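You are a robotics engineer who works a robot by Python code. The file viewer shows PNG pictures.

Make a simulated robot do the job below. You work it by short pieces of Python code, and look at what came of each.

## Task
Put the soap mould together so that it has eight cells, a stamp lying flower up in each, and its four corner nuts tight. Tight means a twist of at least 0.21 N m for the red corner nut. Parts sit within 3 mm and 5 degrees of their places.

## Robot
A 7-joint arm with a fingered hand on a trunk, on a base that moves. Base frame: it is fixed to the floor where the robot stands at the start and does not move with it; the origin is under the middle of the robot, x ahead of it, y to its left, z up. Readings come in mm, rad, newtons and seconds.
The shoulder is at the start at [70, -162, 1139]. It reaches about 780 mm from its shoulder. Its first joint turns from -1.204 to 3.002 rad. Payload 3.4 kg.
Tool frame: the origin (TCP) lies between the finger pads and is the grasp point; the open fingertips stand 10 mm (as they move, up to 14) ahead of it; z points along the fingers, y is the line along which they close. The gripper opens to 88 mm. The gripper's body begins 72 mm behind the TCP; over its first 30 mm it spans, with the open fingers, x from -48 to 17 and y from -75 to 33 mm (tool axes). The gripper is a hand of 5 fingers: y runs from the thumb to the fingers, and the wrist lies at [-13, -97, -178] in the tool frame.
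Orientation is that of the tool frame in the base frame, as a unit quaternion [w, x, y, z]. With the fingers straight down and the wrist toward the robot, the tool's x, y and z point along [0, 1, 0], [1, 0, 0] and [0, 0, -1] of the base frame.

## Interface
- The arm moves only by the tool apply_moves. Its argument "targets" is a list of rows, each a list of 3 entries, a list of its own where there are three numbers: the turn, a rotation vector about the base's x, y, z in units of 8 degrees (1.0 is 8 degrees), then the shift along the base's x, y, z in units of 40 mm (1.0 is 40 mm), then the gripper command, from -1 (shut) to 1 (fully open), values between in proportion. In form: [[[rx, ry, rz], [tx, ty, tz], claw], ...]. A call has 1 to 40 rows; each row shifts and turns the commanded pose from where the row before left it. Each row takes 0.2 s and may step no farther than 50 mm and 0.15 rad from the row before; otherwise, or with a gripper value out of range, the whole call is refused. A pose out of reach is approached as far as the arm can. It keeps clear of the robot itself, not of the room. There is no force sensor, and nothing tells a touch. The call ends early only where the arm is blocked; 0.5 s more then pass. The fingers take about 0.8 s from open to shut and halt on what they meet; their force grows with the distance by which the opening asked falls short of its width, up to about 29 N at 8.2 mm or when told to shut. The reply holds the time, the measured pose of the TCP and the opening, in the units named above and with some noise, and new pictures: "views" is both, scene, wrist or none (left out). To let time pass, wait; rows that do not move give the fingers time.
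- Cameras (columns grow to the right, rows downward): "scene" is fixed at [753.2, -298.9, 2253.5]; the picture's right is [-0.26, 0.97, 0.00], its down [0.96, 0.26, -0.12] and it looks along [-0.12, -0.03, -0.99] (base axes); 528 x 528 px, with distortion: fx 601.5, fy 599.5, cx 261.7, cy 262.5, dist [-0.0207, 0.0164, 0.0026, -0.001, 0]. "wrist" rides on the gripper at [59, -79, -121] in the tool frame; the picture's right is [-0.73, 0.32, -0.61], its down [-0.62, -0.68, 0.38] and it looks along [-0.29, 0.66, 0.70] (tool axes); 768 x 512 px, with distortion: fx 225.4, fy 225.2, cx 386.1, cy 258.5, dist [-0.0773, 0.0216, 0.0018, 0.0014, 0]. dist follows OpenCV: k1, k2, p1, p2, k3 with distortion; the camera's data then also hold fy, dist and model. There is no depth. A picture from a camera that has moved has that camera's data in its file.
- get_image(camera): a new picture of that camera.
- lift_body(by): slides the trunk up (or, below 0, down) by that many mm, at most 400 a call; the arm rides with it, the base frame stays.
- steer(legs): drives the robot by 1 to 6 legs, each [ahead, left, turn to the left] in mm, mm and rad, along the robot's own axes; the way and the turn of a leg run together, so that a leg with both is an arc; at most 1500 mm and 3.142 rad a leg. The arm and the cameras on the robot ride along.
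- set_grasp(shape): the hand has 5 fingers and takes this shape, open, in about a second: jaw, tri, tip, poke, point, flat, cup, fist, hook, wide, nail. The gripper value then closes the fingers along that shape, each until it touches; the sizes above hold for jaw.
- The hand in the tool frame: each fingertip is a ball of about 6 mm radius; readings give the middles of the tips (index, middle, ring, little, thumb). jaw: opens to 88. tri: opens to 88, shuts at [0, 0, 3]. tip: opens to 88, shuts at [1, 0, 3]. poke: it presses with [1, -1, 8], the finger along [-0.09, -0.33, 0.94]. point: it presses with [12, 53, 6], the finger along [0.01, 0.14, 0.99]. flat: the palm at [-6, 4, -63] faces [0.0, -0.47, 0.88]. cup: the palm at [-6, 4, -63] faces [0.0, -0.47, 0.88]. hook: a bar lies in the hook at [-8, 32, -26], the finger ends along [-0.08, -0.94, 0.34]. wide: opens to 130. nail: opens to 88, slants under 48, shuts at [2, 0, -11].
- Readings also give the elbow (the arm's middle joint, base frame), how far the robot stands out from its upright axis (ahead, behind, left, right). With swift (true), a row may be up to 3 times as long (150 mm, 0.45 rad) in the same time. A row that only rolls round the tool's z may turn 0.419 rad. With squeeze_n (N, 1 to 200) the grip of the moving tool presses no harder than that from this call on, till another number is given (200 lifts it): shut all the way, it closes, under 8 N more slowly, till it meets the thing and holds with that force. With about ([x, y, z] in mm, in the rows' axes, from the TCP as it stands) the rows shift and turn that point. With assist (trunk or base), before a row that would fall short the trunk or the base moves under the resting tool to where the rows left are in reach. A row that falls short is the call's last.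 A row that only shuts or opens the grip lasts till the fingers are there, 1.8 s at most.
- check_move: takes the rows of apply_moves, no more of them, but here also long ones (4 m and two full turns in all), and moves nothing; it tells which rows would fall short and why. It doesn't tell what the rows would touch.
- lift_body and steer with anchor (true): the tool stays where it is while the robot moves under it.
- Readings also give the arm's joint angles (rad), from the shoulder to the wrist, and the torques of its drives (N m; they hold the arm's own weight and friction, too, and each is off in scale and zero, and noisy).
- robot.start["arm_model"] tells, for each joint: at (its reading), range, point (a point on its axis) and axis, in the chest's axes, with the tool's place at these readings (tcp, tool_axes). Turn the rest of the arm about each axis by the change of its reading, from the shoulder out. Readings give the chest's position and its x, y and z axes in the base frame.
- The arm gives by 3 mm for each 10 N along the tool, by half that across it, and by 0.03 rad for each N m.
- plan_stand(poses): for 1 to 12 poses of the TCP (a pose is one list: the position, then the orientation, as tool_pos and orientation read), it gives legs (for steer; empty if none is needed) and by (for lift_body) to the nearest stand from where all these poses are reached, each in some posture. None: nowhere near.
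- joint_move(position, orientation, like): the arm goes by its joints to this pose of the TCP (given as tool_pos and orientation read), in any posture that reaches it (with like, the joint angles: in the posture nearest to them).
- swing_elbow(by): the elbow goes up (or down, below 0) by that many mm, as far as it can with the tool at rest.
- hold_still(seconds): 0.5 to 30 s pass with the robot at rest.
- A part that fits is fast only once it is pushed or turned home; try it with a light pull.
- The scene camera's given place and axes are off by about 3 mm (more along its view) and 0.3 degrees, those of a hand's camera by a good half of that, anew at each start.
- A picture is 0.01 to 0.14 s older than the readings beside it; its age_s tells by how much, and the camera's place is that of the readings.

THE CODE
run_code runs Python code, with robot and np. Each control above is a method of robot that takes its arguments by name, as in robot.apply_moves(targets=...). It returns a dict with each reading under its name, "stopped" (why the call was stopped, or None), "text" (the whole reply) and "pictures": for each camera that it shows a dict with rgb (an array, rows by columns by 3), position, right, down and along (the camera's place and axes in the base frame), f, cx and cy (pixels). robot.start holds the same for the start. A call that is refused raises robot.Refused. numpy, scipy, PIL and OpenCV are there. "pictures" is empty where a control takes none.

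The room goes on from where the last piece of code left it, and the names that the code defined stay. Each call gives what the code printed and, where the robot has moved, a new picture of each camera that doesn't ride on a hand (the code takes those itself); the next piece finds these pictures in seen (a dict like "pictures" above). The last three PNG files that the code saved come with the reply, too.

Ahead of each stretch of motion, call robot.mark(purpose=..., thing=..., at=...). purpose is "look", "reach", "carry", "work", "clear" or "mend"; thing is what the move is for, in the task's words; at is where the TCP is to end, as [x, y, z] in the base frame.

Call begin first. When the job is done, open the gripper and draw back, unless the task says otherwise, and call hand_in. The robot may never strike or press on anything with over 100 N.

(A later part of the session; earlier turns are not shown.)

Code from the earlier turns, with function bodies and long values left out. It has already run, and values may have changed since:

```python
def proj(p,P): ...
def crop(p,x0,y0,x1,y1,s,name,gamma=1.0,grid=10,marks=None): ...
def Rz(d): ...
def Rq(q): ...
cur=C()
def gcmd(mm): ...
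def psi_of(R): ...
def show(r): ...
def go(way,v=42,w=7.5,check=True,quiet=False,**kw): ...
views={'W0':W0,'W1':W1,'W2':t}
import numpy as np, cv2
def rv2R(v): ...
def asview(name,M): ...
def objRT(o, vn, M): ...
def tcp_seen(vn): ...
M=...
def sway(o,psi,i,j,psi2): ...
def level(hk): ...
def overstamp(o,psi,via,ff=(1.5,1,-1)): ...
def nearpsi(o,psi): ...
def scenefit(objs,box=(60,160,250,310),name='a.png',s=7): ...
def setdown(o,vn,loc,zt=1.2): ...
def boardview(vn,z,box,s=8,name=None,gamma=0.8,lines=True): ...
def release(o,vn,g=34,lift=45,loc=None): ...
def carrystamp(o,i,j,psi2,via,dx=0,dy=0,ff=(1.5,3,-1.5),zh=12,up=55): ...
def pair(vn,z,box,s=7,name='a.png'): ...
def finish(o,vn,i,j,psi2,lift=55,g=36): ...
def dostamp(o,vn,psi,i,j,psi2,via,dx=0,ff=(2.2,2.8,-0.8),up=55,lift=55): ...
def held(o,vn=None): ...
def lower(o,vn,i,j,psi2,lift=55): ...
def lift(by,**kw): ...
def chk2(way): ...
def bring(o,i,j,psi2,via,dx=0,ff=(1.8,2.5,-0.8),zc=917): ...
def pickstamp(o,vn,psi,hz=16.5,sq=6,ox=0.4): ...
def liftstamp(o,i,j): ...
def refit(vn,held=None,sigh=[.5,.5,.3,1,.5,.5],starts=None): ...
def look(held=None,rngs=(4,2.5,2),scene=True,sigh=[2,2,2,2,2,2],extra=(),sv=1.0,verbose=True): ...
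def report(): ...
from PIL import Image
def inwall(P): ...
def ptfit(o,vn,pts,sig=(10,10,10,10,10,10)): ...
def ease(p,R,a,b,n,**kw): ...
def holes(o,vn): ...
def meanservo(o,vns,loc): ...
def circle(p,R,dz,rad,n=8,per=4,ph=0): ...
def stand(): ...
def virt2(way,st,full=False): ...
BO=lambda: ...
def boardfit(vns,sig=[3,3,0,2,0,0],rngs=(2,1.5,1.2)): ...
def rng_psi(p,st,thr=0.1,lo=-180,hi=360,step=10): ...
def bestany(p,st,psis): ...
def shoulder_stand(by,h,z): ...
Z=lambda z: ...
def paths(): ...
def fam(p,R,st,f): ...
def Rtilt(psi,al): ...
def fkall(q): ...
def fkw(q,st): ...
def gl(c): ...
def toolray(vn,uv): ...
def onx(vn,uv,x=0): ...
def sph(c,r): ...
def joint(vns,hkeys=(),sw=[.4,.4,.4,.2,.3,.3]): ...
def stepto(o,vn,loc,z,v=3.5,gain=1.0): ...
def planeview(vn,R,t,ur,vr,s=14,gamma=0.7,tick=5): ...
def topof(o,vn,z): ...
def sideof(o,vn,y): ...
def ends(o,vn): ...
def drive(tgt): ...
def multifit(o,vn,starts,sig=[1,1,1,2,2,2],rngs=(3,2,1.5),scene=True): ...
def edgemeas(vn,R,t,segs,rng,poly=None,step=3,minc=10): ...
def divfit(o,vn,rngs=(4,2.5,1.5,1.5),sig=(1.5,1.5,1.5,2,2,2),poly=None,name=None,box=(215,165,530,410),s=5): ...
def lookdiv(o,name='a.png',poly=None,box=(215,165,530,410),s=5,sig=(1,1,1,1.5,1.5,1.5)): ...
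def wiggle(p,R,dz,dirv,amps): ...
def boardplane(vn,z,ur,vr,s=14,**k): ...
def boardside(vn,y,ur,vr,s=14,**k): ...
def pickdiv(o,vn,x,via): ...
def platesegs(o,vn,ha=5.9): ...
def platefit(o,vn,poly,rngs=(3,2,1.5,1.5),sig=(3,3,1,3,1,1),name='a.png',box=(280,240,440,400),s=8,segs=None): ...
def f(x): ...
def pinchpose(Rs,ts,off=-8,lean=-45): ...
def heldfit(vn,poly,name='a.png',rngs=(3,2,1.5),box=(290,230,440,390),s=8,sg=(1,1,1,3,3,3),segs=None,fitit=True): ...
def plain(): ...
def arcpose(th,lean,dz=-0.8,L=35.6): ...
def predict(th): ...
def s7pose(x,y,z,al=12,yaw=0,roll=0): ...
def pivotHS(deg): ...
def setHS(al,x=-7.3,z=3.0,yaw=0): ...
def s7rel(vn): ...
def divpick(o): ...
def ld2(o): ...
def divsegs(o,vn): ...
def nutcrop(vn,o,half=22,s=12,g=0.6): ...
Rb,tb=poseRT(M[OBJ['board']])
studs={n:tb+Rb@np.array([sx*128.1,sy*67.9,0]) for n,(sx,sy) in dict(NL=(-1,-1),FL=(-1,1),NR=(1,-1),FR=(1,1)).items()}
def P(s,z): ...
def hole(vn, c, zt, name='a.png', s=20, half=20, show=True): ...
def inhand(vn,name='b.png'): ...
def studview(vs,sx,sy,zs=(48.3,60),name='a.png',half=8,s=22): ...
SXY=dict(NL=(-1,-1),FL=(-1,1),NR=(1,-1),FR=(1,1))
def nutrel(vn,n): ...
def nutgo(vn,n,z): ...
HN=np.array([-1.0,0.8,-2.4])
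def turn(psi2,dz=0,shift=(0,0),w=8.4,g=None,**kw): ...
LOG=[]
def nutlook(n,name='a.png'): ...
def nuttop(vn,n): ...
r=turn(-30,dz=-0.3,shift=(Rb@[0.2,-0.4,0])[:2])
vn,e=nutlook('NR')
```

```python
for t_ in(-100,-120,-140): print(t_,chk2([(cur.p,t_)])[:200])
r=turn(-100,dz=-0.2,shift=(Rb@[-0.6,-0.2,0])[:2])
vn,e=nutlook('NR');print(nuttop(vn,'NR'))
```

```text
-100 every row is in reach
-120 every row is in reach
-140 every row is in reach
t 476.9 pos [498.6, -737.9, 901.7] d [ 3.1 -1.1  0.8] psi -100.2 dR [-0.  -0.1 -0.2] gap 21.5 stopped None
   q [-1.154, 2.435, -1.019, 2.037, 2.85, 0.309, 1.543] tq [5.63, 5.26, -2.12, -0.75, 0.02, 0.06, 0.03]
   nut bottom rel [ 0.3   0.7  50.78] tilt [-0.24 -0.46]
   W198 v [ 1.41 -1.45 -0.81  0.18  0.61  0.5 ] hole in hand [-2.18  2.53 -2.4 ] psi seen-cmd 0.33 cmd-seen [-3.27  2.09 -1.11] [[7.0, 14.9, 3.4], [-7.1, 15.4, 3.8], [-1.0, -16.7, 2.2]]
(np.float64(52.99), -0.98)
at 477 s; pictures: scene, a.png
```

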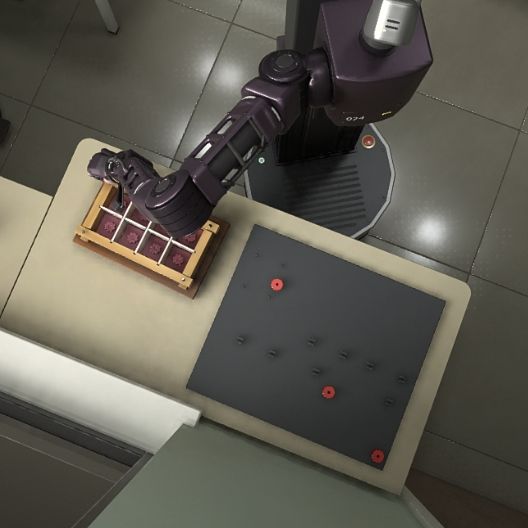

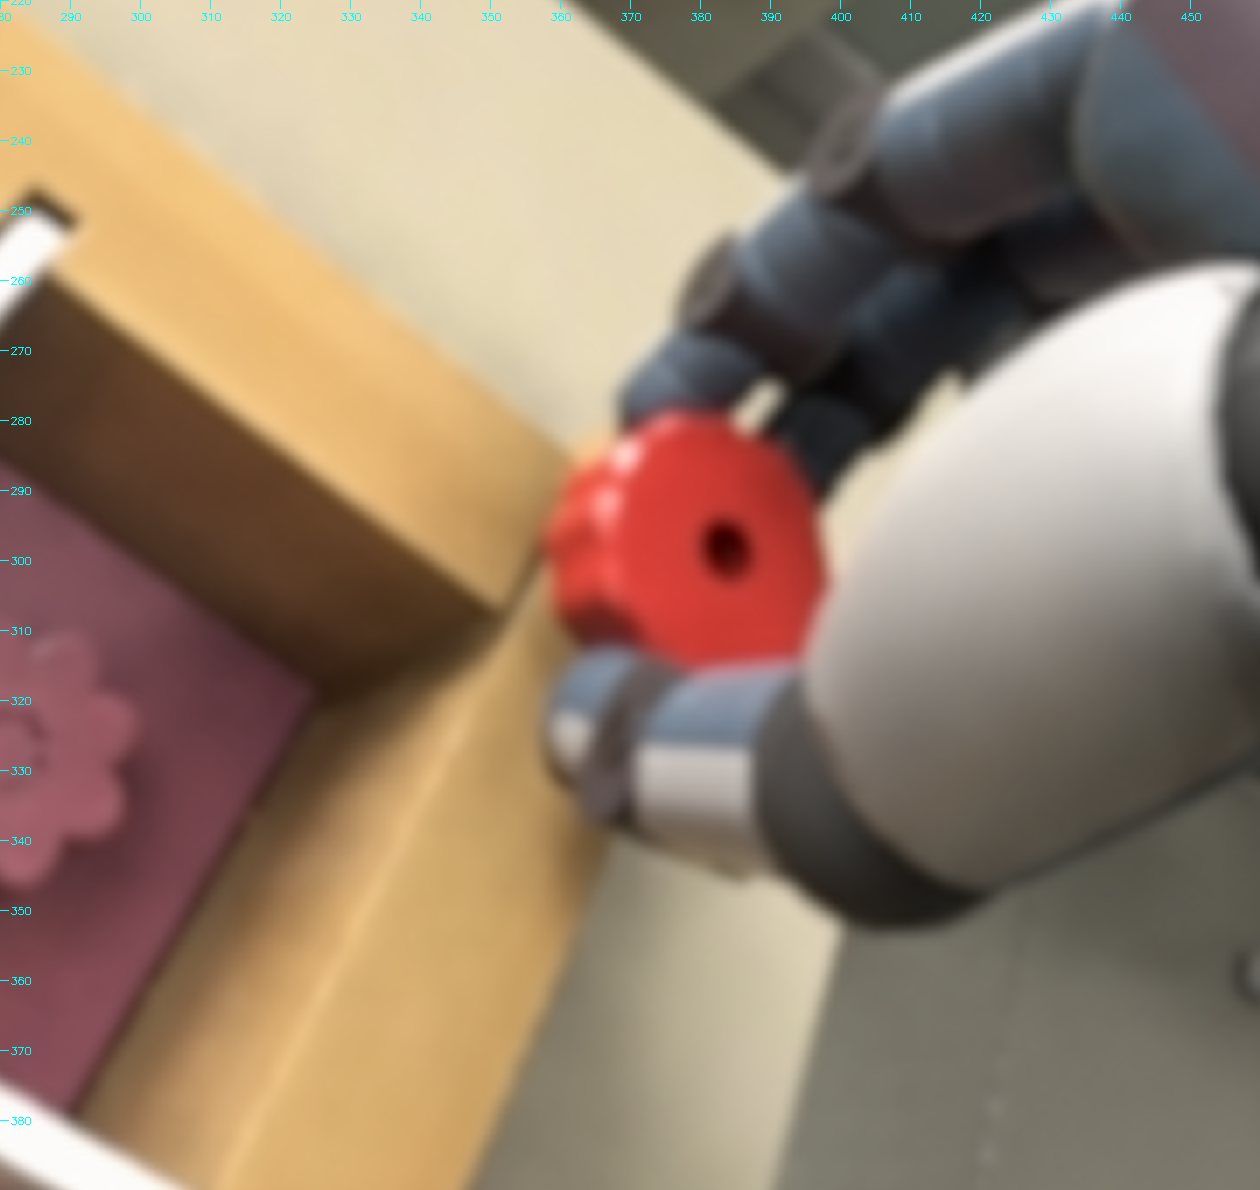

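```python
def rollrows(deg,step,g0,g1=None,z=0):
    n=int(np.ceil(abs(deg)/step));return [[[0,0,float(deg/n/8)],[0,0,0],float(g0)] for i in range(n)]
def runrows(rows,**kw):
    c=robot.check_move(targets=rows)
    if 'every row is in reach' not in c['text']: print('NOT RUN',c['text']);return None
    r=robot.apply_moves(targets=rows,views='none',**kw);cur.r=r
    if r['stopped'] or 'short' in r['text']:
        print(r['text']);cur.p=np.array(r['tool_pos']);cur.R=Rq(r['orientation']);cur.g=rows[-1][2];return None
    for rv,t,g in rows: cur.p=cur.p+np.array(t)*40;cur.R=rv2R(np.radians(np.array(rv)*8))@cur.R
    cur.g=rows[-1][2];show(r);return r
def row(deg=0,d=(0,0,0),g=None): return [[0,0,float(deg/8)],[float(x/40) for x in d],float(g)]
print(cur.R.round(4))
s=studs['NR'];AXC=np.array([s[0]-2.5,s[1]+1.2,0]);d=AXC-cur.p;d[2]=1.5;print(d)
go_=gcmd(38)
rows=[row(0,(0,0,0.8),go_),row(0,(0,0,0.7),go_),row(0,(d[0],d[1],0),go_)]+rollrows(168,14,go_)
r=runrows(rows)
vn,e=nutlook('NR');print(nuttop(vn,'NR'),cur.r['elbow'])
```

```text
[[ 0.9848 -0.1736  0.    ]
 [-0.1736 -0.9848  0.    ]
 [ 0.      0.     -1.    ]]
[-1.07318258 -1.0289981   1.5       ]
t 481.0 pos [496.5, -740.1, 902.8] d [ 2.  -2.2  0.4] psi 68.2 dR [0.  0.1 0.2] gap 38.8 stopped None
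   q [-0.407, 1.864, -1.517, 1.232, 0.801, 1.321, 0.258] tq [-0.76, 14.08, -1.96, -2.94, 0.22, 0.6, 0.05]
   nut bottom rel [ 0.03  1.21 51.65] tilt [-0.01 -0.16]
   W199 v [ 1.28 -0.33 -0.08  0.07  0.07 -0.29] hole in hand [-0.72  1.97 -2.4 ] psi seen-cmd 0.02 cmd-seen [-2.49  1.83 -0.49] [[6.8, 25.1, 2.7], [-8.4, 25.1, 2.2], [-0.8, -25.8, 1.2]]
(np.float64(53.65), -0.04) [455.4, -642.4, 1263.3]
at 481 s; pictures: scene, a.png
```

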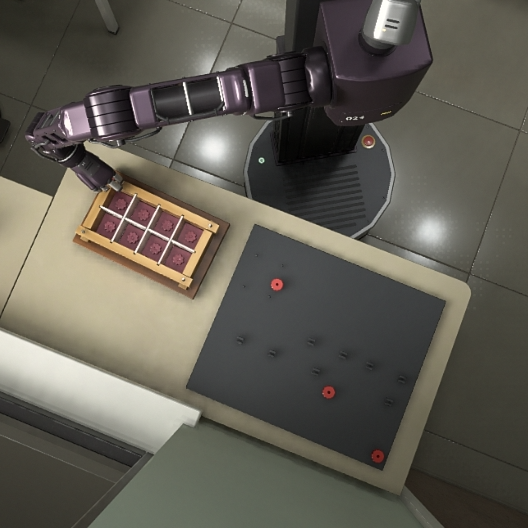

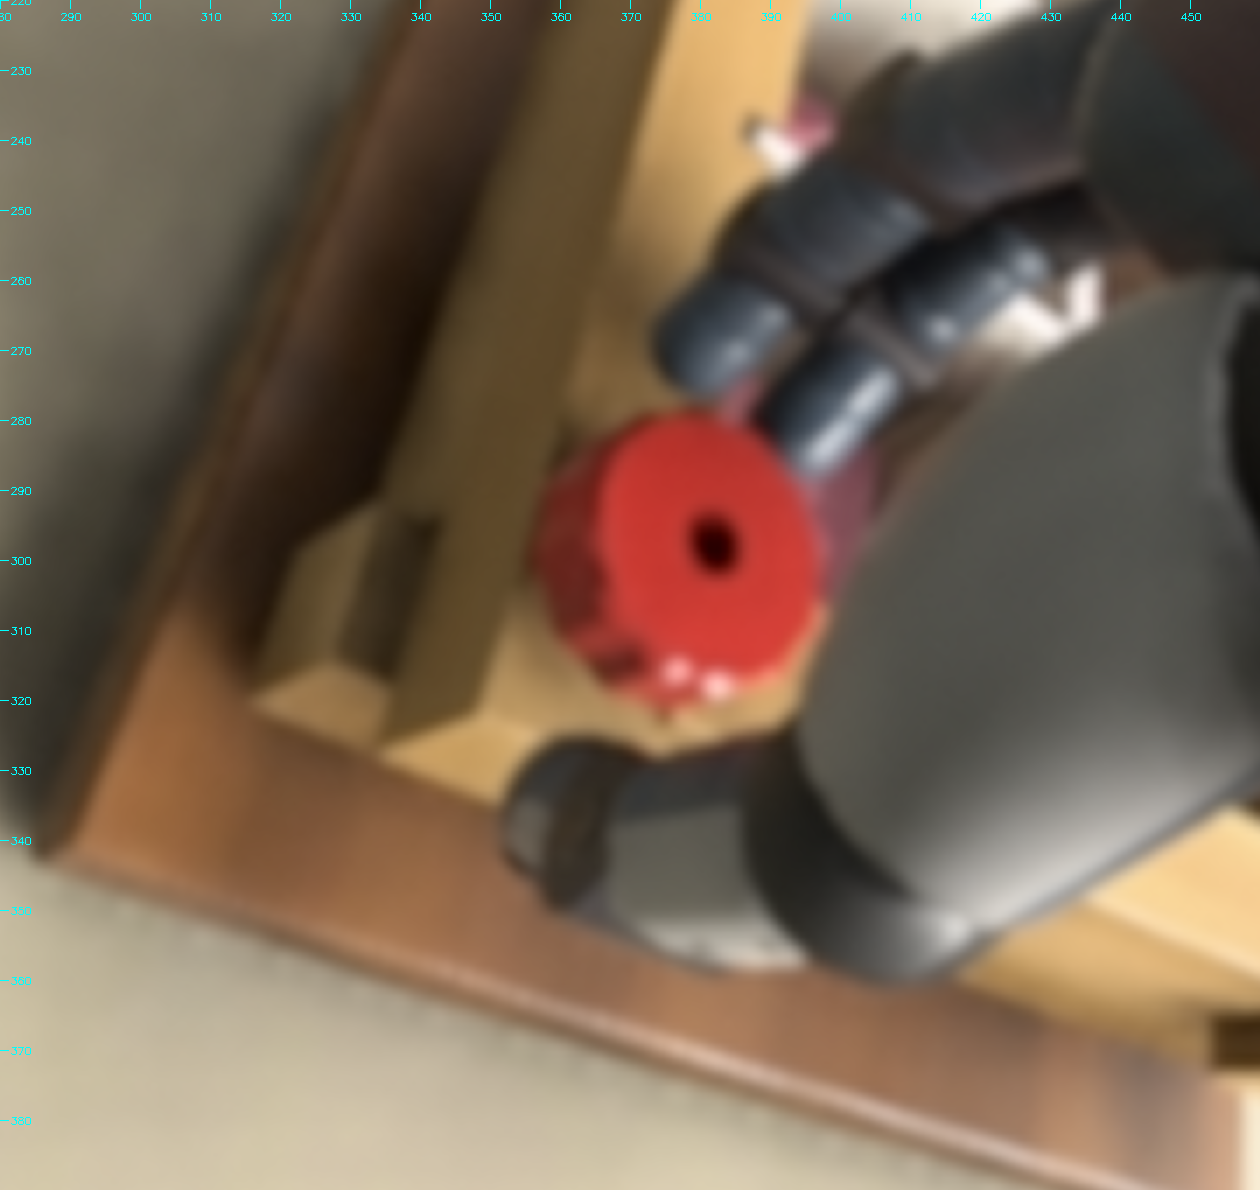

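```python
def stroke(deg,push=1.2,dz=0.0,sq=12,fwd=16,back=21,op=36,shift=(0,0,0),ret=True):
    r=runrows([row(0,shift,gcmd(31)),row(0,(0,0,0),-1)],squeeze_n=sq)
    if r is None: return None
    rows=[row(-8,(0,0,-push),-1)]+rollrows(-(deg-8),fwd,-1)
    r=runrows(rows)
    if r is None: return None
    if not ret: return r
    return backstroke(deg,push-dz,op,back)
def backstroke(deg,up,op=36,back=21):
    g=gcmd(op)
    return runrows([row(0,(0,0,up),g)]+[row(0,(0,0,0),g)]+rollrows(deg,back,g),squeeze_n=15)
r=stroke(168,shift=Rb@np.array([-0.2,-0.7,1.0]),ret=False)
vn,e=nutlook('NR');print(nuttop(vn,'NR'),cur.r['elbow'])
r=backstroke(168,0.8)
vn,e=nutlook('NR');print(nuttop(vn,'NR'),cur.r['elbow'])
```

```text
t 482.7 pos [496.3, -737.7, 902.9] d [ 2.5 -0.1 -0.5] psi 68.0 dR [ 0.  0. -0.] gap 23.5 stopped None
   q [-0.407, 1.869, -1.52, 1.241, 0.806, 1.321, 0.257] tq [-0.38, 14.52, -2.26, -3.25, 0.19, 0.49, 0.0]
t 485.7 pos [496.8, -738.4, 903.3] d [ 3.  -0.8  1.1] psi -100.1 dR [-0.1 -0.1 -0.1] gap 20.5 stopped None
   q [-1.157, 2.433, -1.018, 2.04, 2.871, 0.316, 1.522] tq [4.43, 3.92, -4.86, -0.44, 0.15, -0.23, -0.03]
   nut bottom rel [ 0.66 -0.04 52.34] tilt [ 0.05 -0.5 ]
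   W200 v [ 0.43 -1.26 -0.96  0.22  0.5  -0.14] hole in hand [-0.35  0.92 -2.41] psi seen-cmd -0.2 cmd-seen [-4.22  1.56 -1.37] [[8.0, 15.2, 2.5], [-8.5, 15.5, 3.2], [0.0, -16.8, 1.8]]
(np.float64(52.56), -1.04) [581.0, -486.3, 1283.0]
t 488.9 pos [496.5, -738.0, 903.6] d [ 2.7 -0.4  0.6] psi 68.1 dR [0.  0.1 0.1] gap 35.2 stopped None
   q [-0.401, 1.873, -1.524, 1.246, 0.805, 1.318, 0.251] tq [-0.71, 14.57, -1.91, -2.81, 0.26, 0.53, 0.06]
   nut bottom rel [-0.48  0.12 52.71] tilt [ 0.03 -0.07]
   W201 v [ 1.51  0.39  0.53  0.07  0.05 -0.07] hole in hand [-0.97  0.64 -2.4 ] psi seen-cmd 0.06 cmd-seen [-2.15  1.44 -0.95] [[8.0, 23.9, 2.9], [-6.2, 24.6, 4.1], [-0.1, -24.9, 2.7]]
(np.float64(53.05), -0.2) [454.4, -640.9, 1268.0]
at 489 s; pictures: scene, a.png
```

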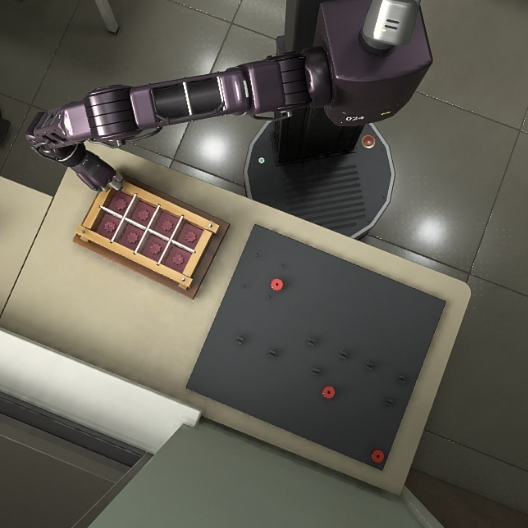

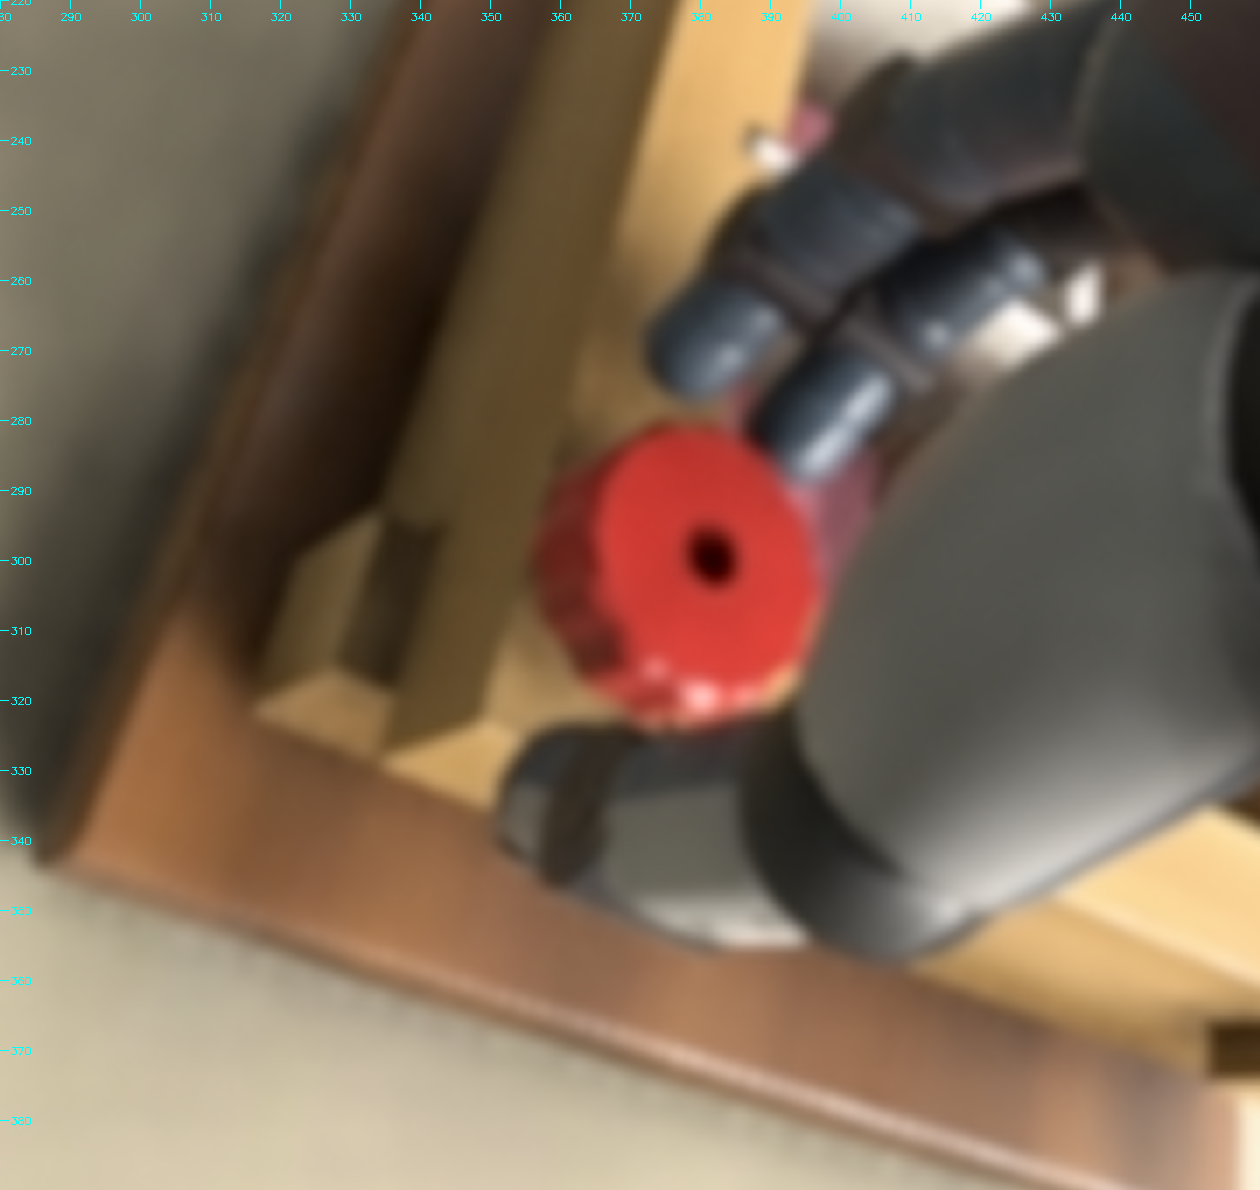

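```python
def fwd(deg,dz=-0.45,sq=12,step=16,shift=(0,0,0)):
    rows=([row(0,shift,gcmd(32))] if np.linalg.norm(shift)>0 else [])+[row(0,(0,0,0),-1),row(-8,(0,0,dz),-1)]+rollrows(-(deg-8),step,-1)
    return runrows(rows,squeeze_n=sq)
def back(deg,op=36,step=21):
    g=gcmd(op);rows=[row(0,(0,0,0),g)]+rollrows(deg,step,g);rows[-1][2]=gcmd(32)
    return runrows(rows,squeeze_n=15)
def quick(n):
    vn=look(None,scene=False,verbose=False);ps,Rs=tcp_seen(vn);Rb_,tb_=objRT('board',vn,M);sx,sy=SXY[n]
    e=Rb_.T@(ps-tb_)-[sx*128.1,sy*67.9,11.4];z,sd=nuttop(vn,n)
    print('    ',vn,'tcp rel',e.round(2),'nut z',z,sd,'v',M['v_'+vn].round(1),'dpsi',round((psi_of(Rs)-psi_of(cur.R)+180)%360-180,2));return vn,e,z
for i in range(4):
    if fwd(168) is None: break
    vn,e,z=quick('NR')
    if back(168) is None: break
    vn,e,z=quick('NR')
    if np.linalg.norm(e[:2])>2.2: break
crop(views[vn],280,220,460,390,7,'a.png',0.9);
```

```text
t 492.5 pos [496.5, -737.7, 903.1] d [ 2.7 -0.1  0.6] psi -100.0 dR [0.  0.1 0. ] gap 19.8 stopped None
   q [-1.157, 2.435, -1.018, 2.039, 2.855, 0.312, 1.534] tq [4.12, 4.69, -4.57, -0.07, 0.26, -0.18, -0.04]
     W202 tcp rel [-0.12  0.37 51.74] nut z 52.38 -0.24 v [ 0.7 -0.7  0.3  0.1 -0.1 -0. ] dpsi 0.02
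t 495.4 pos [495.9, -738.4, 902.9] d [ 2.1 -0.8  0.4] psi 68.1 dR [ 0.  -0.4  0.1] gap 31.2 stopped None
   q [-0.387, 1.871, -1.536, 1.241, 0.805, 1.323, 0.25] tq [-0.54, 13.81, -1.86, -2.94, 0.26, 0.51, 0.06]
     W203 tcp rel [ 0.57 -0.84 52.04] nut z 52.53 -0.25 v [ 1.7  0.5  0.4 -0.   0.1 -0. ] dpsi -0.05
t 498.9 pos [496.4, -738.1, 901.9] d [ 2.6 -0.5 -0.2] psi -100.3 dR [ 0.1 -0.1 -0.3] gap 20.3 stopped None
   q [-1.152, 2.431, -1.018, 2.037, 2.857, 0.311, 1.534] tq [4.91, 4.84, -4.61, -0.65, 0.29, -0.18, 0.03]
     W204 tcp rel [-0.59  0.87 51.3 ] nut z 51.66 -1.05 v [ 1.6  0.2 -1.   0.2  0.5  0.2] dpsi -0.06
t 501.8 pos [495.7, -738.6, 904.1] d [ 1.9 -1.   2. ] psi 68.0 dR [ 0.1 -0.1 -0. ] gap 31.3 stopped None
   q [-0.384, 1.871, -1.534, 1.243, 0.799, 1.318, 0.257] tq [-0.84, 13.74, -1.74, -2.84, 0.19, 0.51, 0.07]
     W205 tcp rel [ 0.65 -0.6  52.44] nut z 52.25 -0.21 v [ 1.   0.  -0.1  0.   0.1 -0.1] dpsi -0.07
t 505.2 pos [496.5, -738.8, 900.8] d [ 2.7 -1.2 -0.8] psi -100.0 dR [ 0.1 -0.   0. ] gap 19.7 stopped None
   q [-1.157, 2.435, -1.021, 2.037, 2.833, 0.314, 1.555] tq [4.16, 5.13, -5.68, -0.39, 0.25, -0.11, 0.04]
     W206 tcp rel [-0.13  1.27 51.24] nut z 51.21 -1.08 v [ 1.4 -0.7 -1.1  0.3  0.5 -0.2] dpsi -0.19
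t 508.2 pos [495.6, -738.5, 901.7] d [ 1.8 -0.9  0.1] psi 68.2 dR [-0.1  0.   0.2] gap 32.1 stopped None
   q [-0.401, 1.869, -1.518, 1.243, 0.801, 1.314, 0.255] tq [-0.77, 14.54, -1.85, -2.79, 0.26, 0.55, 0.05]
     W207 tcp rel [-0.27 -0.37 51.51] nut z 51.97 -0.24 v [ 0.8 -0.1 -0.4  0.   0.1 -0. ] dpsi 0.11
t 511.6 pos [496.6, -738.0, 901.9] d [ 2.8 -0.4  0.7] psi -100.1 dR [-0.1  0.  -0.1] gap 19.9 stopped None
   q [-1.164, 2.429, -1.009, 2.033, 2.876, 0.314, 1.517] tq [4.97, 4.08, -4.92, -0.89, 0.19, -0.12, -0.02]
     W208 tcp rel [-0.19  0.42 50.44] nut z 51.03 -0.48 v [-0.4 -2.3  0.7 -0.   0.  -0. ] dpsi 0.02
t 514.6 pos [495.0, -738.6, 902.3] d [ 1.2 -1.   1.1] psi 68.1 dR [ 0.  -0.4  0.1] gap 32.3 stopped None
   q [-0.393, 1.868, -1.529, 1.243, 0.806, 1.316, 0.251] tq [-0.79, 14.08, -1.78, -2.93, 0.12, 0.49, 0.06]
     W209 tcp rel [ 0.33 -0.78 51.41] nut z 51.39 -0.2 v [ 1.5 -0.3  0.5  0.   0.  -0.2] dpsi -0.08
at 515 s; pictures: scene, a.png
```

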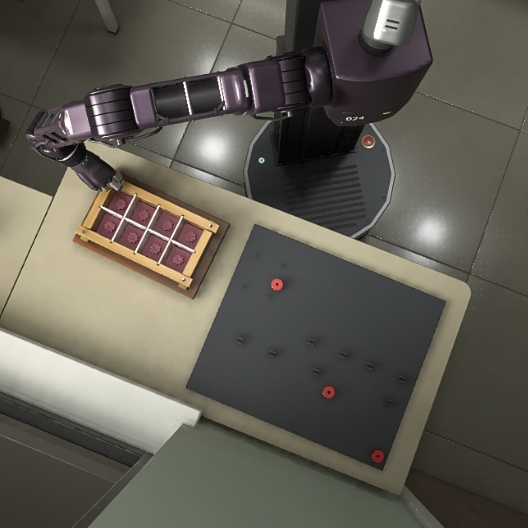

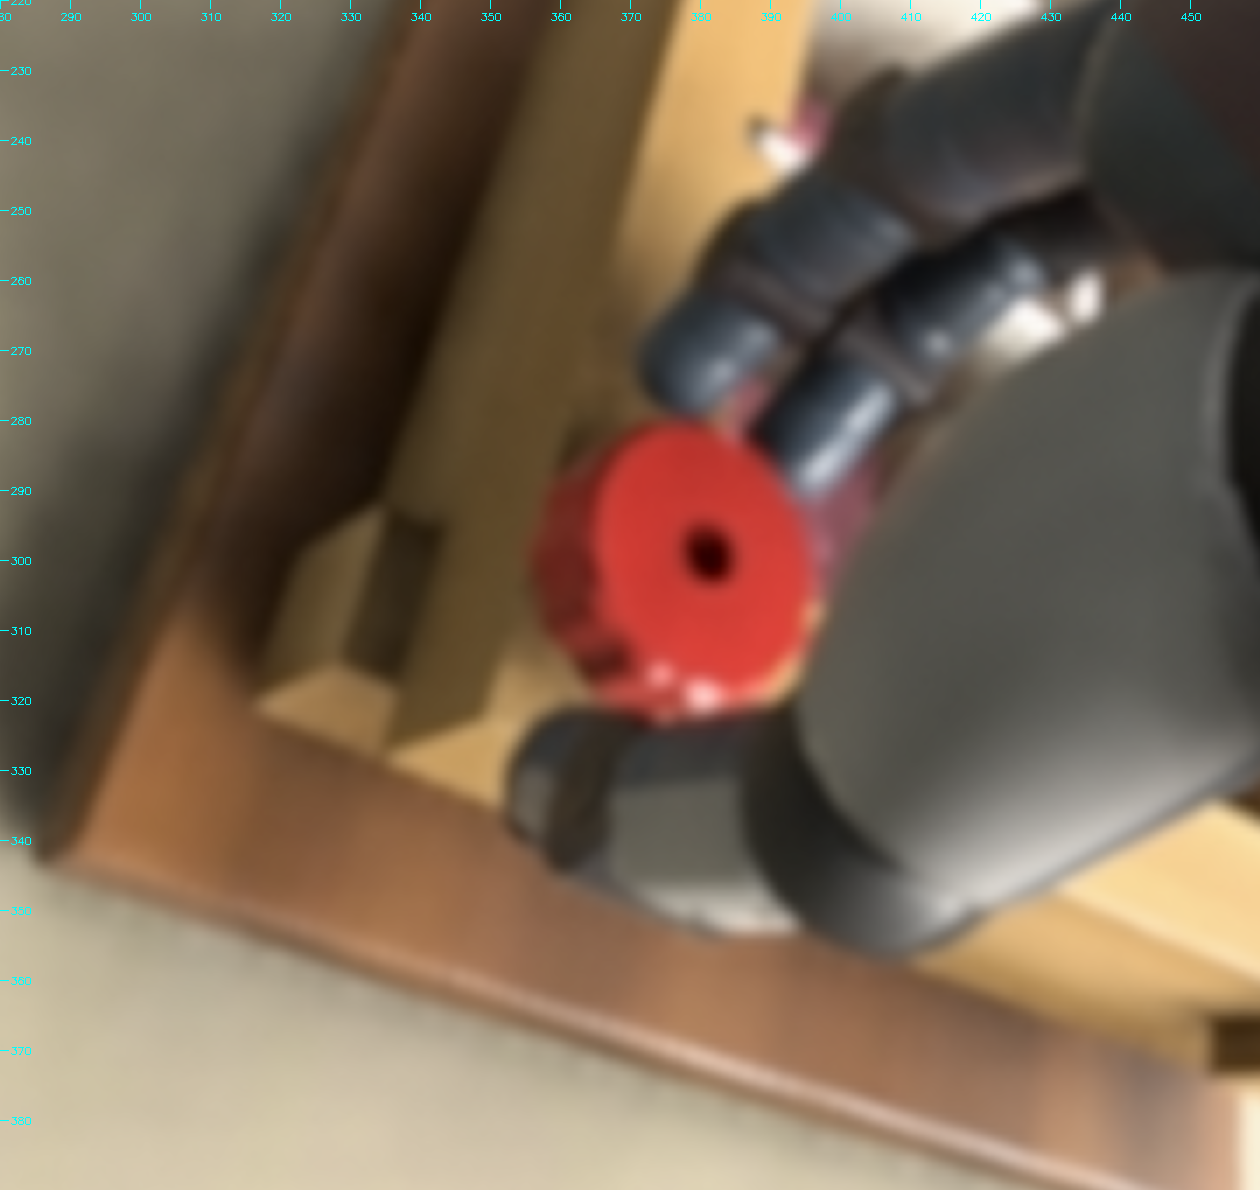

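```python
def tq(r=None): 
    r=r or cur.r;k=[k for k in r if 'torque' in k][0];return np.array(r[k])
print([k for k in cur.r])
for i in range(4):
    if fwd(168) is None: break
    vn,e,z=quick('NR');t_=tq()
    if abs(t_[6])>0.13: print('TORQUE');break
    if back(168) is None: break
    vn,e,z=quick('NR')
    if np.linalg.norm(e[:2])>2.2 or z<49.6: break
crop(views[vn],280,220,460,390,7,'a.png',0.9);
```

```text
['stopped', 'text', 'time', 'tool_pos', 'orientation', 'finger_gap', 'shape', 'fingertips', 'joint angles', 'joint torques', 'elbow', "joints allow a turn about the tool's z of", 'trunk travel left (down, up)', 'robot x, y, heading', 'stands out', 'chest position', 'chest axes', 'pictures']
t 518.1 pos [499.0, -738.0, 900.7] d [ 5.2 -0.4 -0. ] psi -100.4 dR [ 0.1 -0.2 -0.4] gap 19.9 stopped None
   q [-1.161, 2.429, -1.014, 2.032, 2.85, 0.312, 1.546] tq [4.15, 2.93, -5.32, 0.58, 0.26, -0.84, -0.05]
     W210 tcp rel [-0.28  2.18 50.09] nut z 50.26 -0.97 v [1.6 0.6 0.4 0.2 0.5 0.1] dpsi -0.1
t 521.1 pos [495.4, -738.7, 901.6] d [ 1.6 -1.1  0.9] psi 68.0 dR [ 0.  0. -0.] gap 31.2 stopped None
   q [-0.382, 1.868, -1.532, 1.241, 0.796, 1.314, 0.26] tq [-0.78, 14.78, -1.68, -2.98, 0.12, 0.51, 0.0]
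     W211 tcp rel [ 0.42 -0.51 50.6 ] nut z 50.89 -0.21 v [ 1.2 -0.5 -0.1  0.1  0.1 -0.3] dpsi -0.15
t 525.0 pos [496.2, -739.6, 901.2] d [ 2.4 -2.   0.9] psi -100.1 dR [ 0.2 -0.  -0.1] gap 18.3 stopped None
   q [-1.161, 2.426, -1.009, 2.032, 2.869, 0.312, 1.522] tq [4.5, 4.66, -4.52, -0.04, 0.24, -0.2, -0.02]
     W212 tcp rel [ 0.27  1.14 49.86] nut z 49.84 -1.1 v [ 0.9 -0.  -0.4  0.4  0.6 -0.2] dpsi -0.28
t 528.0 pos [495.9, -739.0, 901.2] d [ 2.1 -1.4  0.9] psi 67.9 dR [ 0.   0.  -0.1] gap 33.0 stopped None
   q [-0.386, 1.868, -1.532, 1.239, 0.799, 1.314, 0.26] tq [-0.82, 14.72, -1.99, -2.82, 0.25, 0.55, 0.06]
     W213 tcp rel [ 0.79 -0.02 49.93] nut z 50.29 -0.16 v [ 0.4  0.2  0.4  0.   0.  -0.1] dpsi -0.14
t 531.4 pos [496.3, -737.4, 899.7] d [ 2.5  0.2 -0.1] psi -100.3 dR [ 0.2  0.2 -0.3] gap 20.2 stopped None
   q [-1.152, 2.429, -1.018, 2.033, 2.855, 0.304, 1.531] tq [4.2, 3.92, -5.19, 0.36, 0.31, -0.49, 0.01]
     W214 tcp rel [-0.57  1.41 49.53] nut z 49.24 -0.97 v [ 1.2 -0.3 -0.7  0.3  0.6  0. ] dpsi -0.15
t 534.5 pos [496.6, -738.7, 900.8] d [ 2.8 -1.1  1. ] psi 68.1 dR [ 0.1 -0.2  0.1] gap 30.2 stopped None
   q [-0.407, 1.855, -1.513, 1.229, 0.803, 1.314, 0.255] tq [0.15, 13.67, -2.11, -2.77, 0.21, 0.64, 0.0]
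     W215 tcp rel [ 0.36 -0.48 50.02] nut z 49.77 -0.36 v [ 0.6 -0.6 -0.8 -0.1  0.2 -0. ] dpsi 0.13
t 538.3 pos [490.0, -737.1, 900.1] d [-3.8  0.5  0.7] psi -100.2 dR [-0.1  0.2 -0.2] gap 18.2 stopped None
   q [-1.169, 2.428, -1.009, 2.039, 2.871, 0.316, 1.522] tq [6.41, 6.94, -3.34, -4.11, 0.4, 1.36, 0.34]
     W216 tcp rel [ 0.5  -4.23 49.42] nut z 49.2 -1.19 v [-0.1 -1.5 -1.   0.3  0.7 -0. ] dpsi -0.26
TORQUE
at 538 s; pictures: scene, a.png
```

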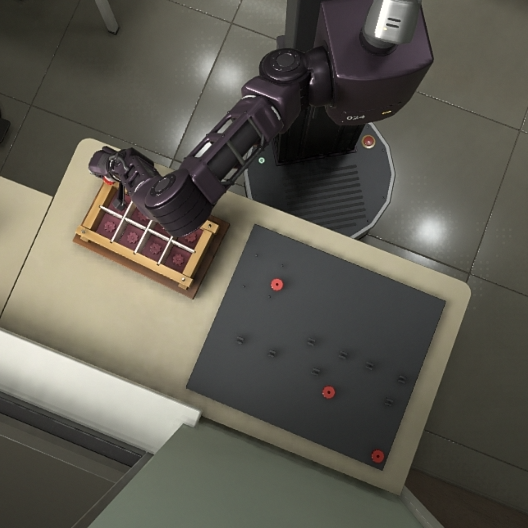

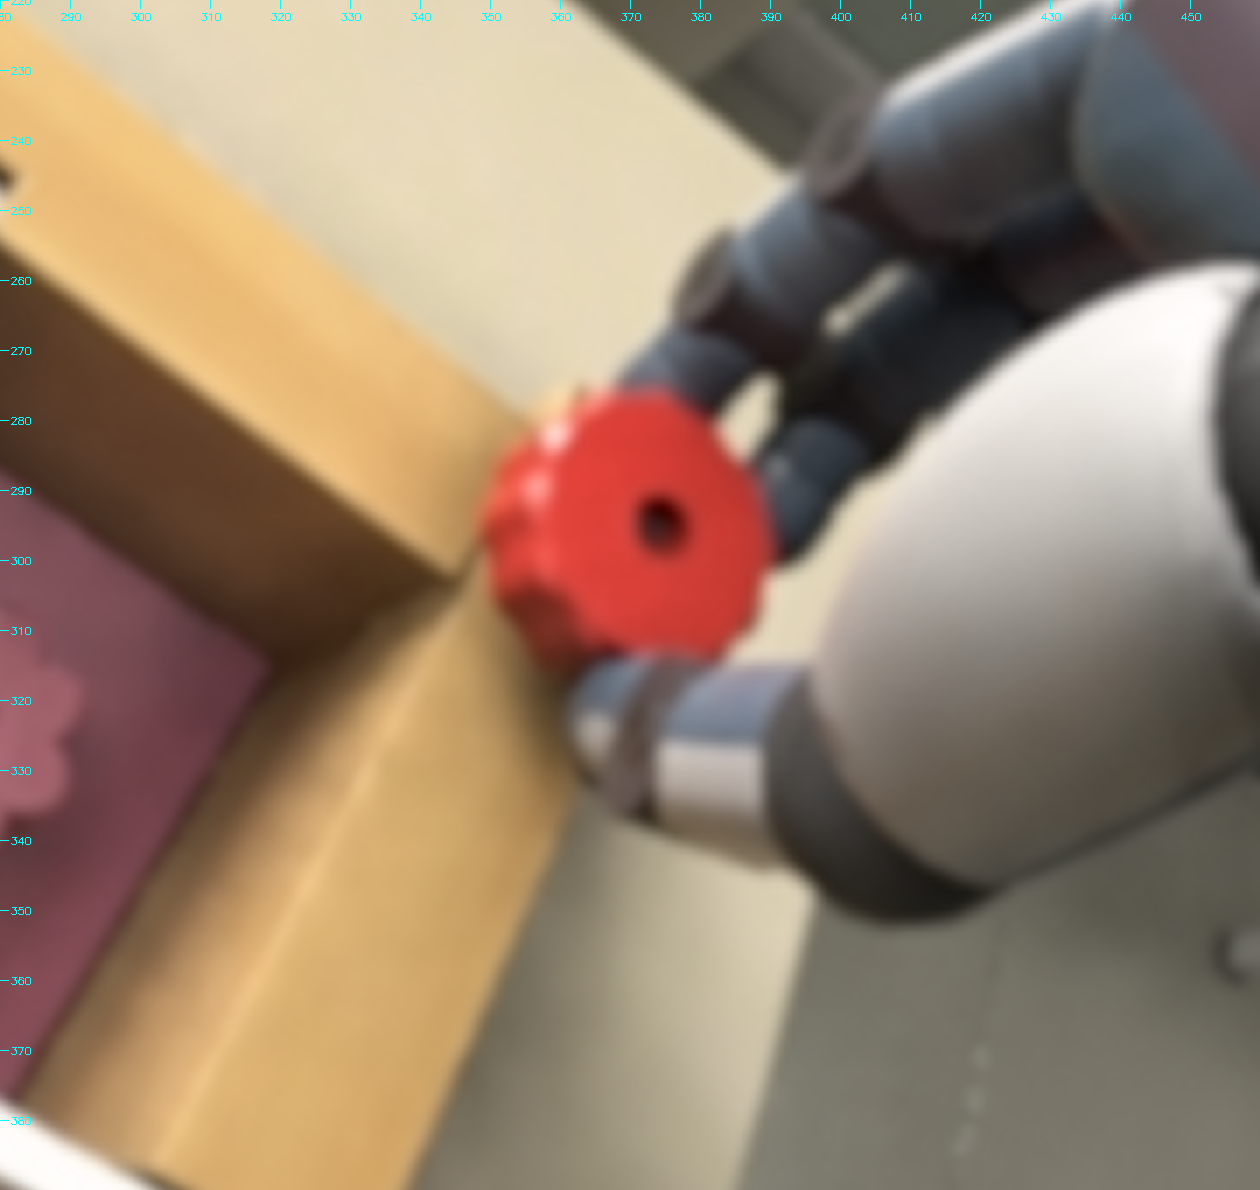

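```python
AM=robot.start['arm_model']
def jac(r,point):
    q=np.array(r['joint angles']);Rc=np.array(r['chest axes'],float).T;pc=np.array(r['chest position'],float)
    R=np.eye(3);t=np.zeros(3);J=[]
    for i in range(7):
        a=R@np.array(AM['axis'][i]);p=R@np.array(AM['point'][i])+t
        aw=Rc@a;pw=Rc@p+pc;J.append(np.r_[np.cross(aw,(point-pw)/1000),aw])
        Q=rv2R(a/np.linalg.norm(a)*(q[i]-AM['at'][i]));R=Q@R;t=Q@(t-p)+p
    tcp=Rc@(R@np.array(AM['tcp'])+t)+pc
    return np.array(J),tcp
SG=np.array([0.5,0.6,0.4,0.4,0.07,0.08,0.04])
def wrench(r,dt,point,prior=0.15):
    J,tcp=jac(r,point);A=np.vstack([J/SG[:,None],np.eye(6)[3:5]/prior]);b=np.r_[dt/SG,0,0]
    C=np.linalg.inv(A.T@A);w=C@A.T@b;return w,np.sqrt(np.diag(C)),(J@w-dt)
sN=np.array([*studs['NR'][:2],895.]);print(jac(cur.r,sN)[1],cur.r['tool_pos'])
g=[robot.get_image(camera='wrist') for i in range(3)];print([x.get('joint torques') for x in g])
base=np.mean([[4.43,3.92,-4.86,-0.44,0.15,-0.23,-0.03],[4.12,4.69,-4.57,-0.07,0.26,-0.18,-0.04],[4.91,4.84,-4.61,-0.65,0.29,-0.18,0.03],[4.16,5.13,-5.68,-0.39,0.25,-0.11,0.04],[4.97,4.08,-4.92,-0.89,0.19,-0.12,-0.02],[4.5,4.66,-4.52,-0.04,0.24,-0.2,-0.02]],0)
for t_ in(tq(),np.array([4.15,2.93,-5.32,0.58,0.26,-0.84,-0.05])):
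    w,sd,res=wrench(cur.r,t_-base,sN);print(w.round(2),sd.round(2),res.round(2))
print(cur.r['fingertips'],cur.r["joints allow a turn about the tool's z of"])
```

```text
[ 490.7949381  -737.26574131  900.34239306] [490.0, -737.1, 900.1]
[None, None, None]
[ 8.13 -2.07 -2.99  0.05  0.03 -0.13] [0.71 1.44 2.17 0.14 0.13 0.09] [ 0.05 -0.05  0.17  0.23  0.05  0.02 -0.01]
[-2.78 -0.58 -1.09  0.01  0.04 -0.09] [0.71 1.44 2.17 0.14 0.13 0.09] [-0.56  0.25 -0.03  0.15 -0.02  0.02  0.01]
[[8.2, 15.9, 2.7], [-8.9, 12.3, 1.7], [-19.9, -3.8, -54.9], [-30.7, -4.8, -59.7], [-2.7, -15.7, 2.5]] [1.92, -5.934]
at 538 s; pictures: none, as the robot has not moved
```

```python
g=gcmd(37);rows=[row(0,(0,0,0),g),row(0,(0,0,0),g)]+rollrows(150,21,g)+[row(-4,(0,0,0),gcmd(33))]
r=runrows(rows,squeeze_n=15)
vn,e,z=quick('NR');crop(views[vn],280,220,460,390,7,'a.png',0.9)
print(wrench(cur.r,np.zeros(7),sN)[1].round(2))
c=robot.check_move(targets=[row(0,(0,0,0),gcmd(33))]);print(list(c))
```

```text
t 541.6 pos [495.5, -736.9, 900.8] d [1.7 0.7 1.4] psi 45.8 dR [ 0.1 -0.3 -0.2] gap 33.2 stopped None
   q [-0.436, 1.899, -1.581, 1.405, 1.122, 1.25, 0.328] tq [-1.0, 13.46, -2.25, -3.05, 0.28, 0.59, 0.07]
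     W217 tcp rel [-0.01 -1.44 49.96] nut z 49.62 -0.02 v [ 0.4 -0.4 -0.1 -0.1 -0.3  0.1] dpsi 0.0
[0.79 0.81 1.16 0.15 0.13 0.08]
['stopped', 'text', 'every row is in reach', 'fingertips at the last pose, as now bent (base frame)', 'pictures']
at 542 s; pictures: scene, a.png
```

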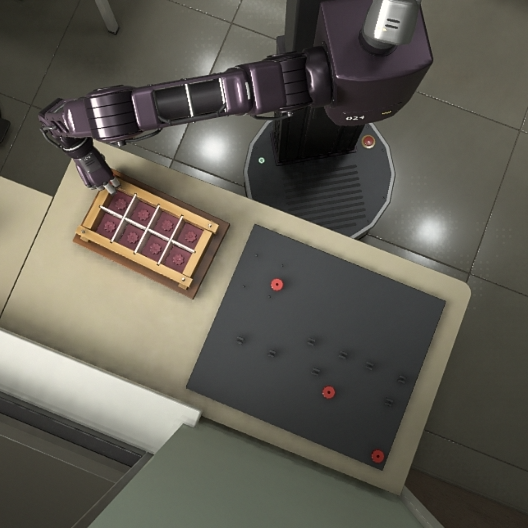

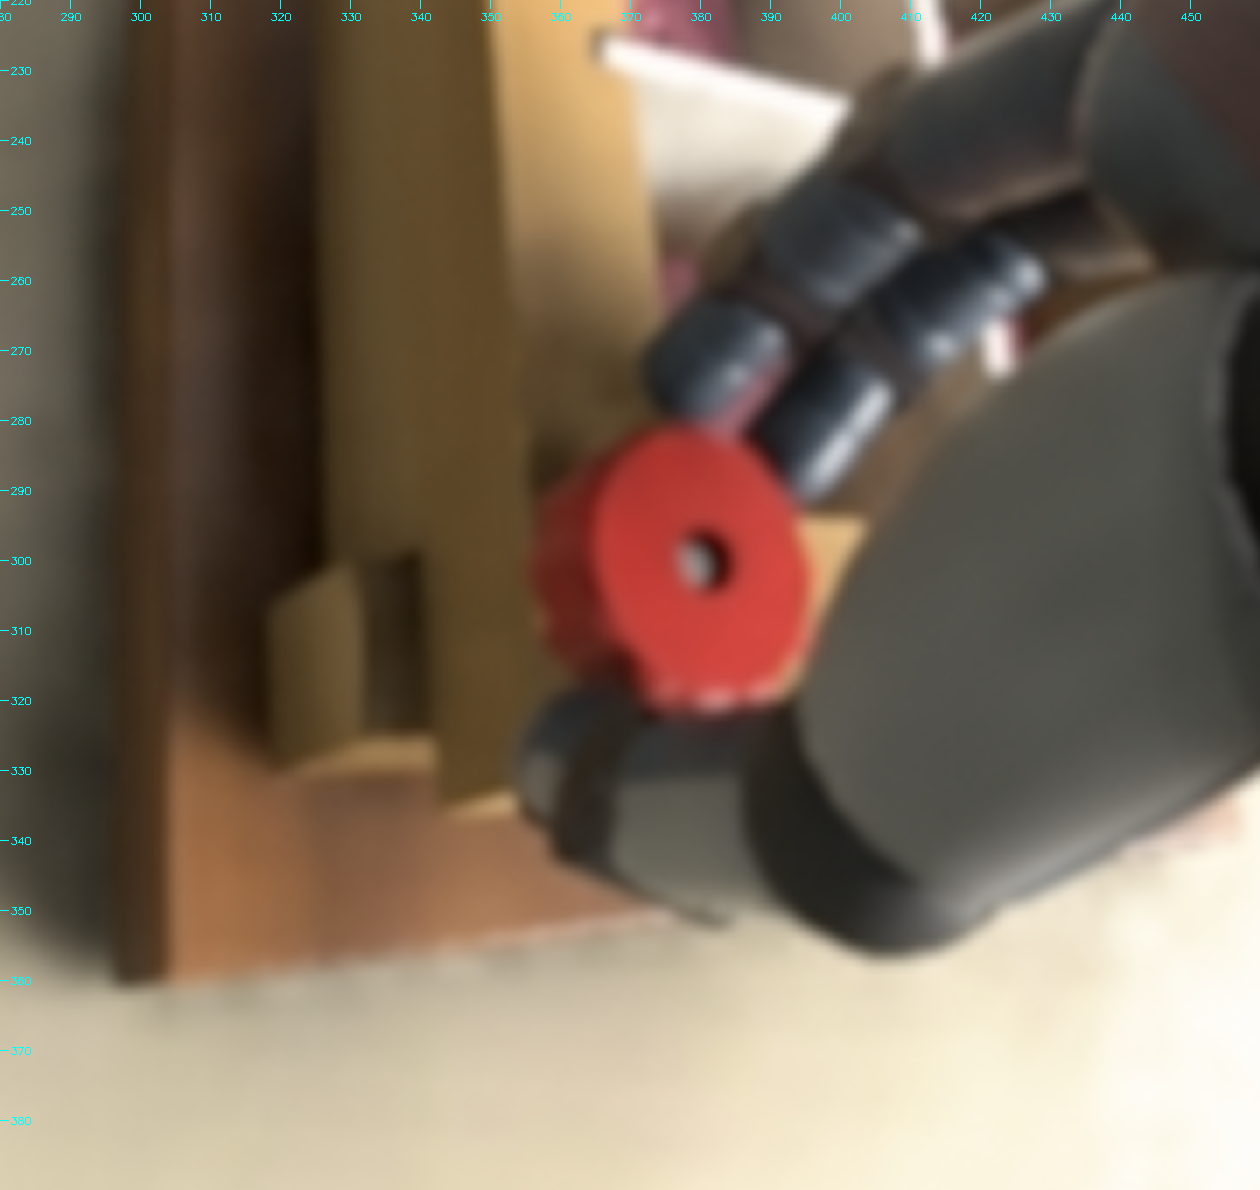

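```python
def avgtq(n=3):
    T=[tq()]
    for i in range(n-1): r=robot.hold_still(seconds=0.5);T.append(tq(r))
    return np.mean(T,0)
def polar(vn,n,zt=48.4+13.8+0.6):
    Rb_,tb_=objRT('board',vn,M);sx,sy=SXY[n];A=tb_+Rb_@np.array([sx*128.1,sy*67.9,zt]);V=asview(vn,M)
    th=np.radians(np.arange(0,360,0.5));rr=np.arange(19,8,-0.1);T,Rr=np.meshgrid(th,rr)
    uv=proj(V,A+np.c_[(Rr*np.cos(T)).ravel(),(Rr*np.sin(T)).ravel(),0*T.ravel()]).astype(np.float32).reshape(T.shape+(2,))
    im=np.clip(cv2.remap(V['rgb'].astype(np.float32),uv[...,0],uv[...,1],cv2.INTER_CUBIC),0,255).astype(np.uint8)
    im=cv2.resize(im,None,fx=2,fy=1.5)
    for a in range(0,360,30): im[::4,a*4]=(0,255,0);cv2.putText(im,str(a),(a*4+2,10),0,0.4,(0,255,255),1)
    cv2.putText(im,vn,(2,im.shape[0]-4),0,0.5,(255,255,255),1);return im
t0=tq();v0=vn
r=runrows([row(0,Rb@np.array([0,1.2,-1.2]),gcmd(32)),row(0,(0,0,0),-1)],squeeze_n=200);t1=tq();print(cur.r['fingertips'])
v1,e,z=quick('NR');print('closed',wrench(cur.r,t1-t0,sN)[0].round(2))
r=runrows(rollrows(-16,8,-1));t2_=tq();print(cur.r['fingertips'])
v2,e,z=quick('NR');print('turned',wrench(cur.r,t2_-t0,sN)[0].round(2))
Image.fromarray(np.vstack([polar(v,'NR') for v in(v0,v1,v2)])).save('b.png');crop(views[v2],280,220,460,390,7,'a.png',0.9);
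```

```text
t 543.2 pos [497.8, -739.5, 897.8] d [ 2.8 -1.7 -0.4] psi 45.8 dR [-0.  -0.4 -0.2] gap 17.5 stopped None
   q [-0.438, 1.894, -1.576, 1.398, 1.122, 1.244, 0.333] tq [-0.41, 12.4, -2.19, -1.68, -0.4, 1.1, 0.14]
[[9.0, 14.9, 2.9], [-11.0, 12.1, 1.8], [-20.5, -6.0, -49.8], [-29.5, -6.4, -55.5], [-0.6, -16.0, 2.6]]
     W218 tcp rel [ 0.62  0.18 47.89] nut z 49.76 0.01 v [-0.1 -0.6  0.2 -0.  -0.2  0.1] dpsi -0.08
closed [-1.8   3.76 -0.    0.    0.02  0.1 ]
t 544.1 pos [497.1, -738.0, 898.1] d [ 2.1 -0.2 -0.1] psi 30.4 dR [ 0.  -0.2  0.4] gap 15.7 stopped None
   q [-0.405, 1.927, -1.621, 1.529, 1.309, 1.166, 0.389] tq [-0.42, 13.46, -3.04, -2.98, 0.28, 0.44, 0.16]
[[6.8, 15.6, 3.0], [-10.1, 13.0, 2.8], [-20.9, -4.5, -53.9], [-30.7, -5.1, -58.9], [-6.1, -16.1, 1.2]]
     W219 tcp rel [ 0.05  0.23 47.66] nut z 49.11 -0.06 v [ 0.1 -0.2 -0.4 -0.1 -0.1  0. ] dpsi 0.25
turned [-0.98 -0.39  0.52 -0.    0.   -0.11]
at 544 s; pictures: scene, b.png, a.png
```

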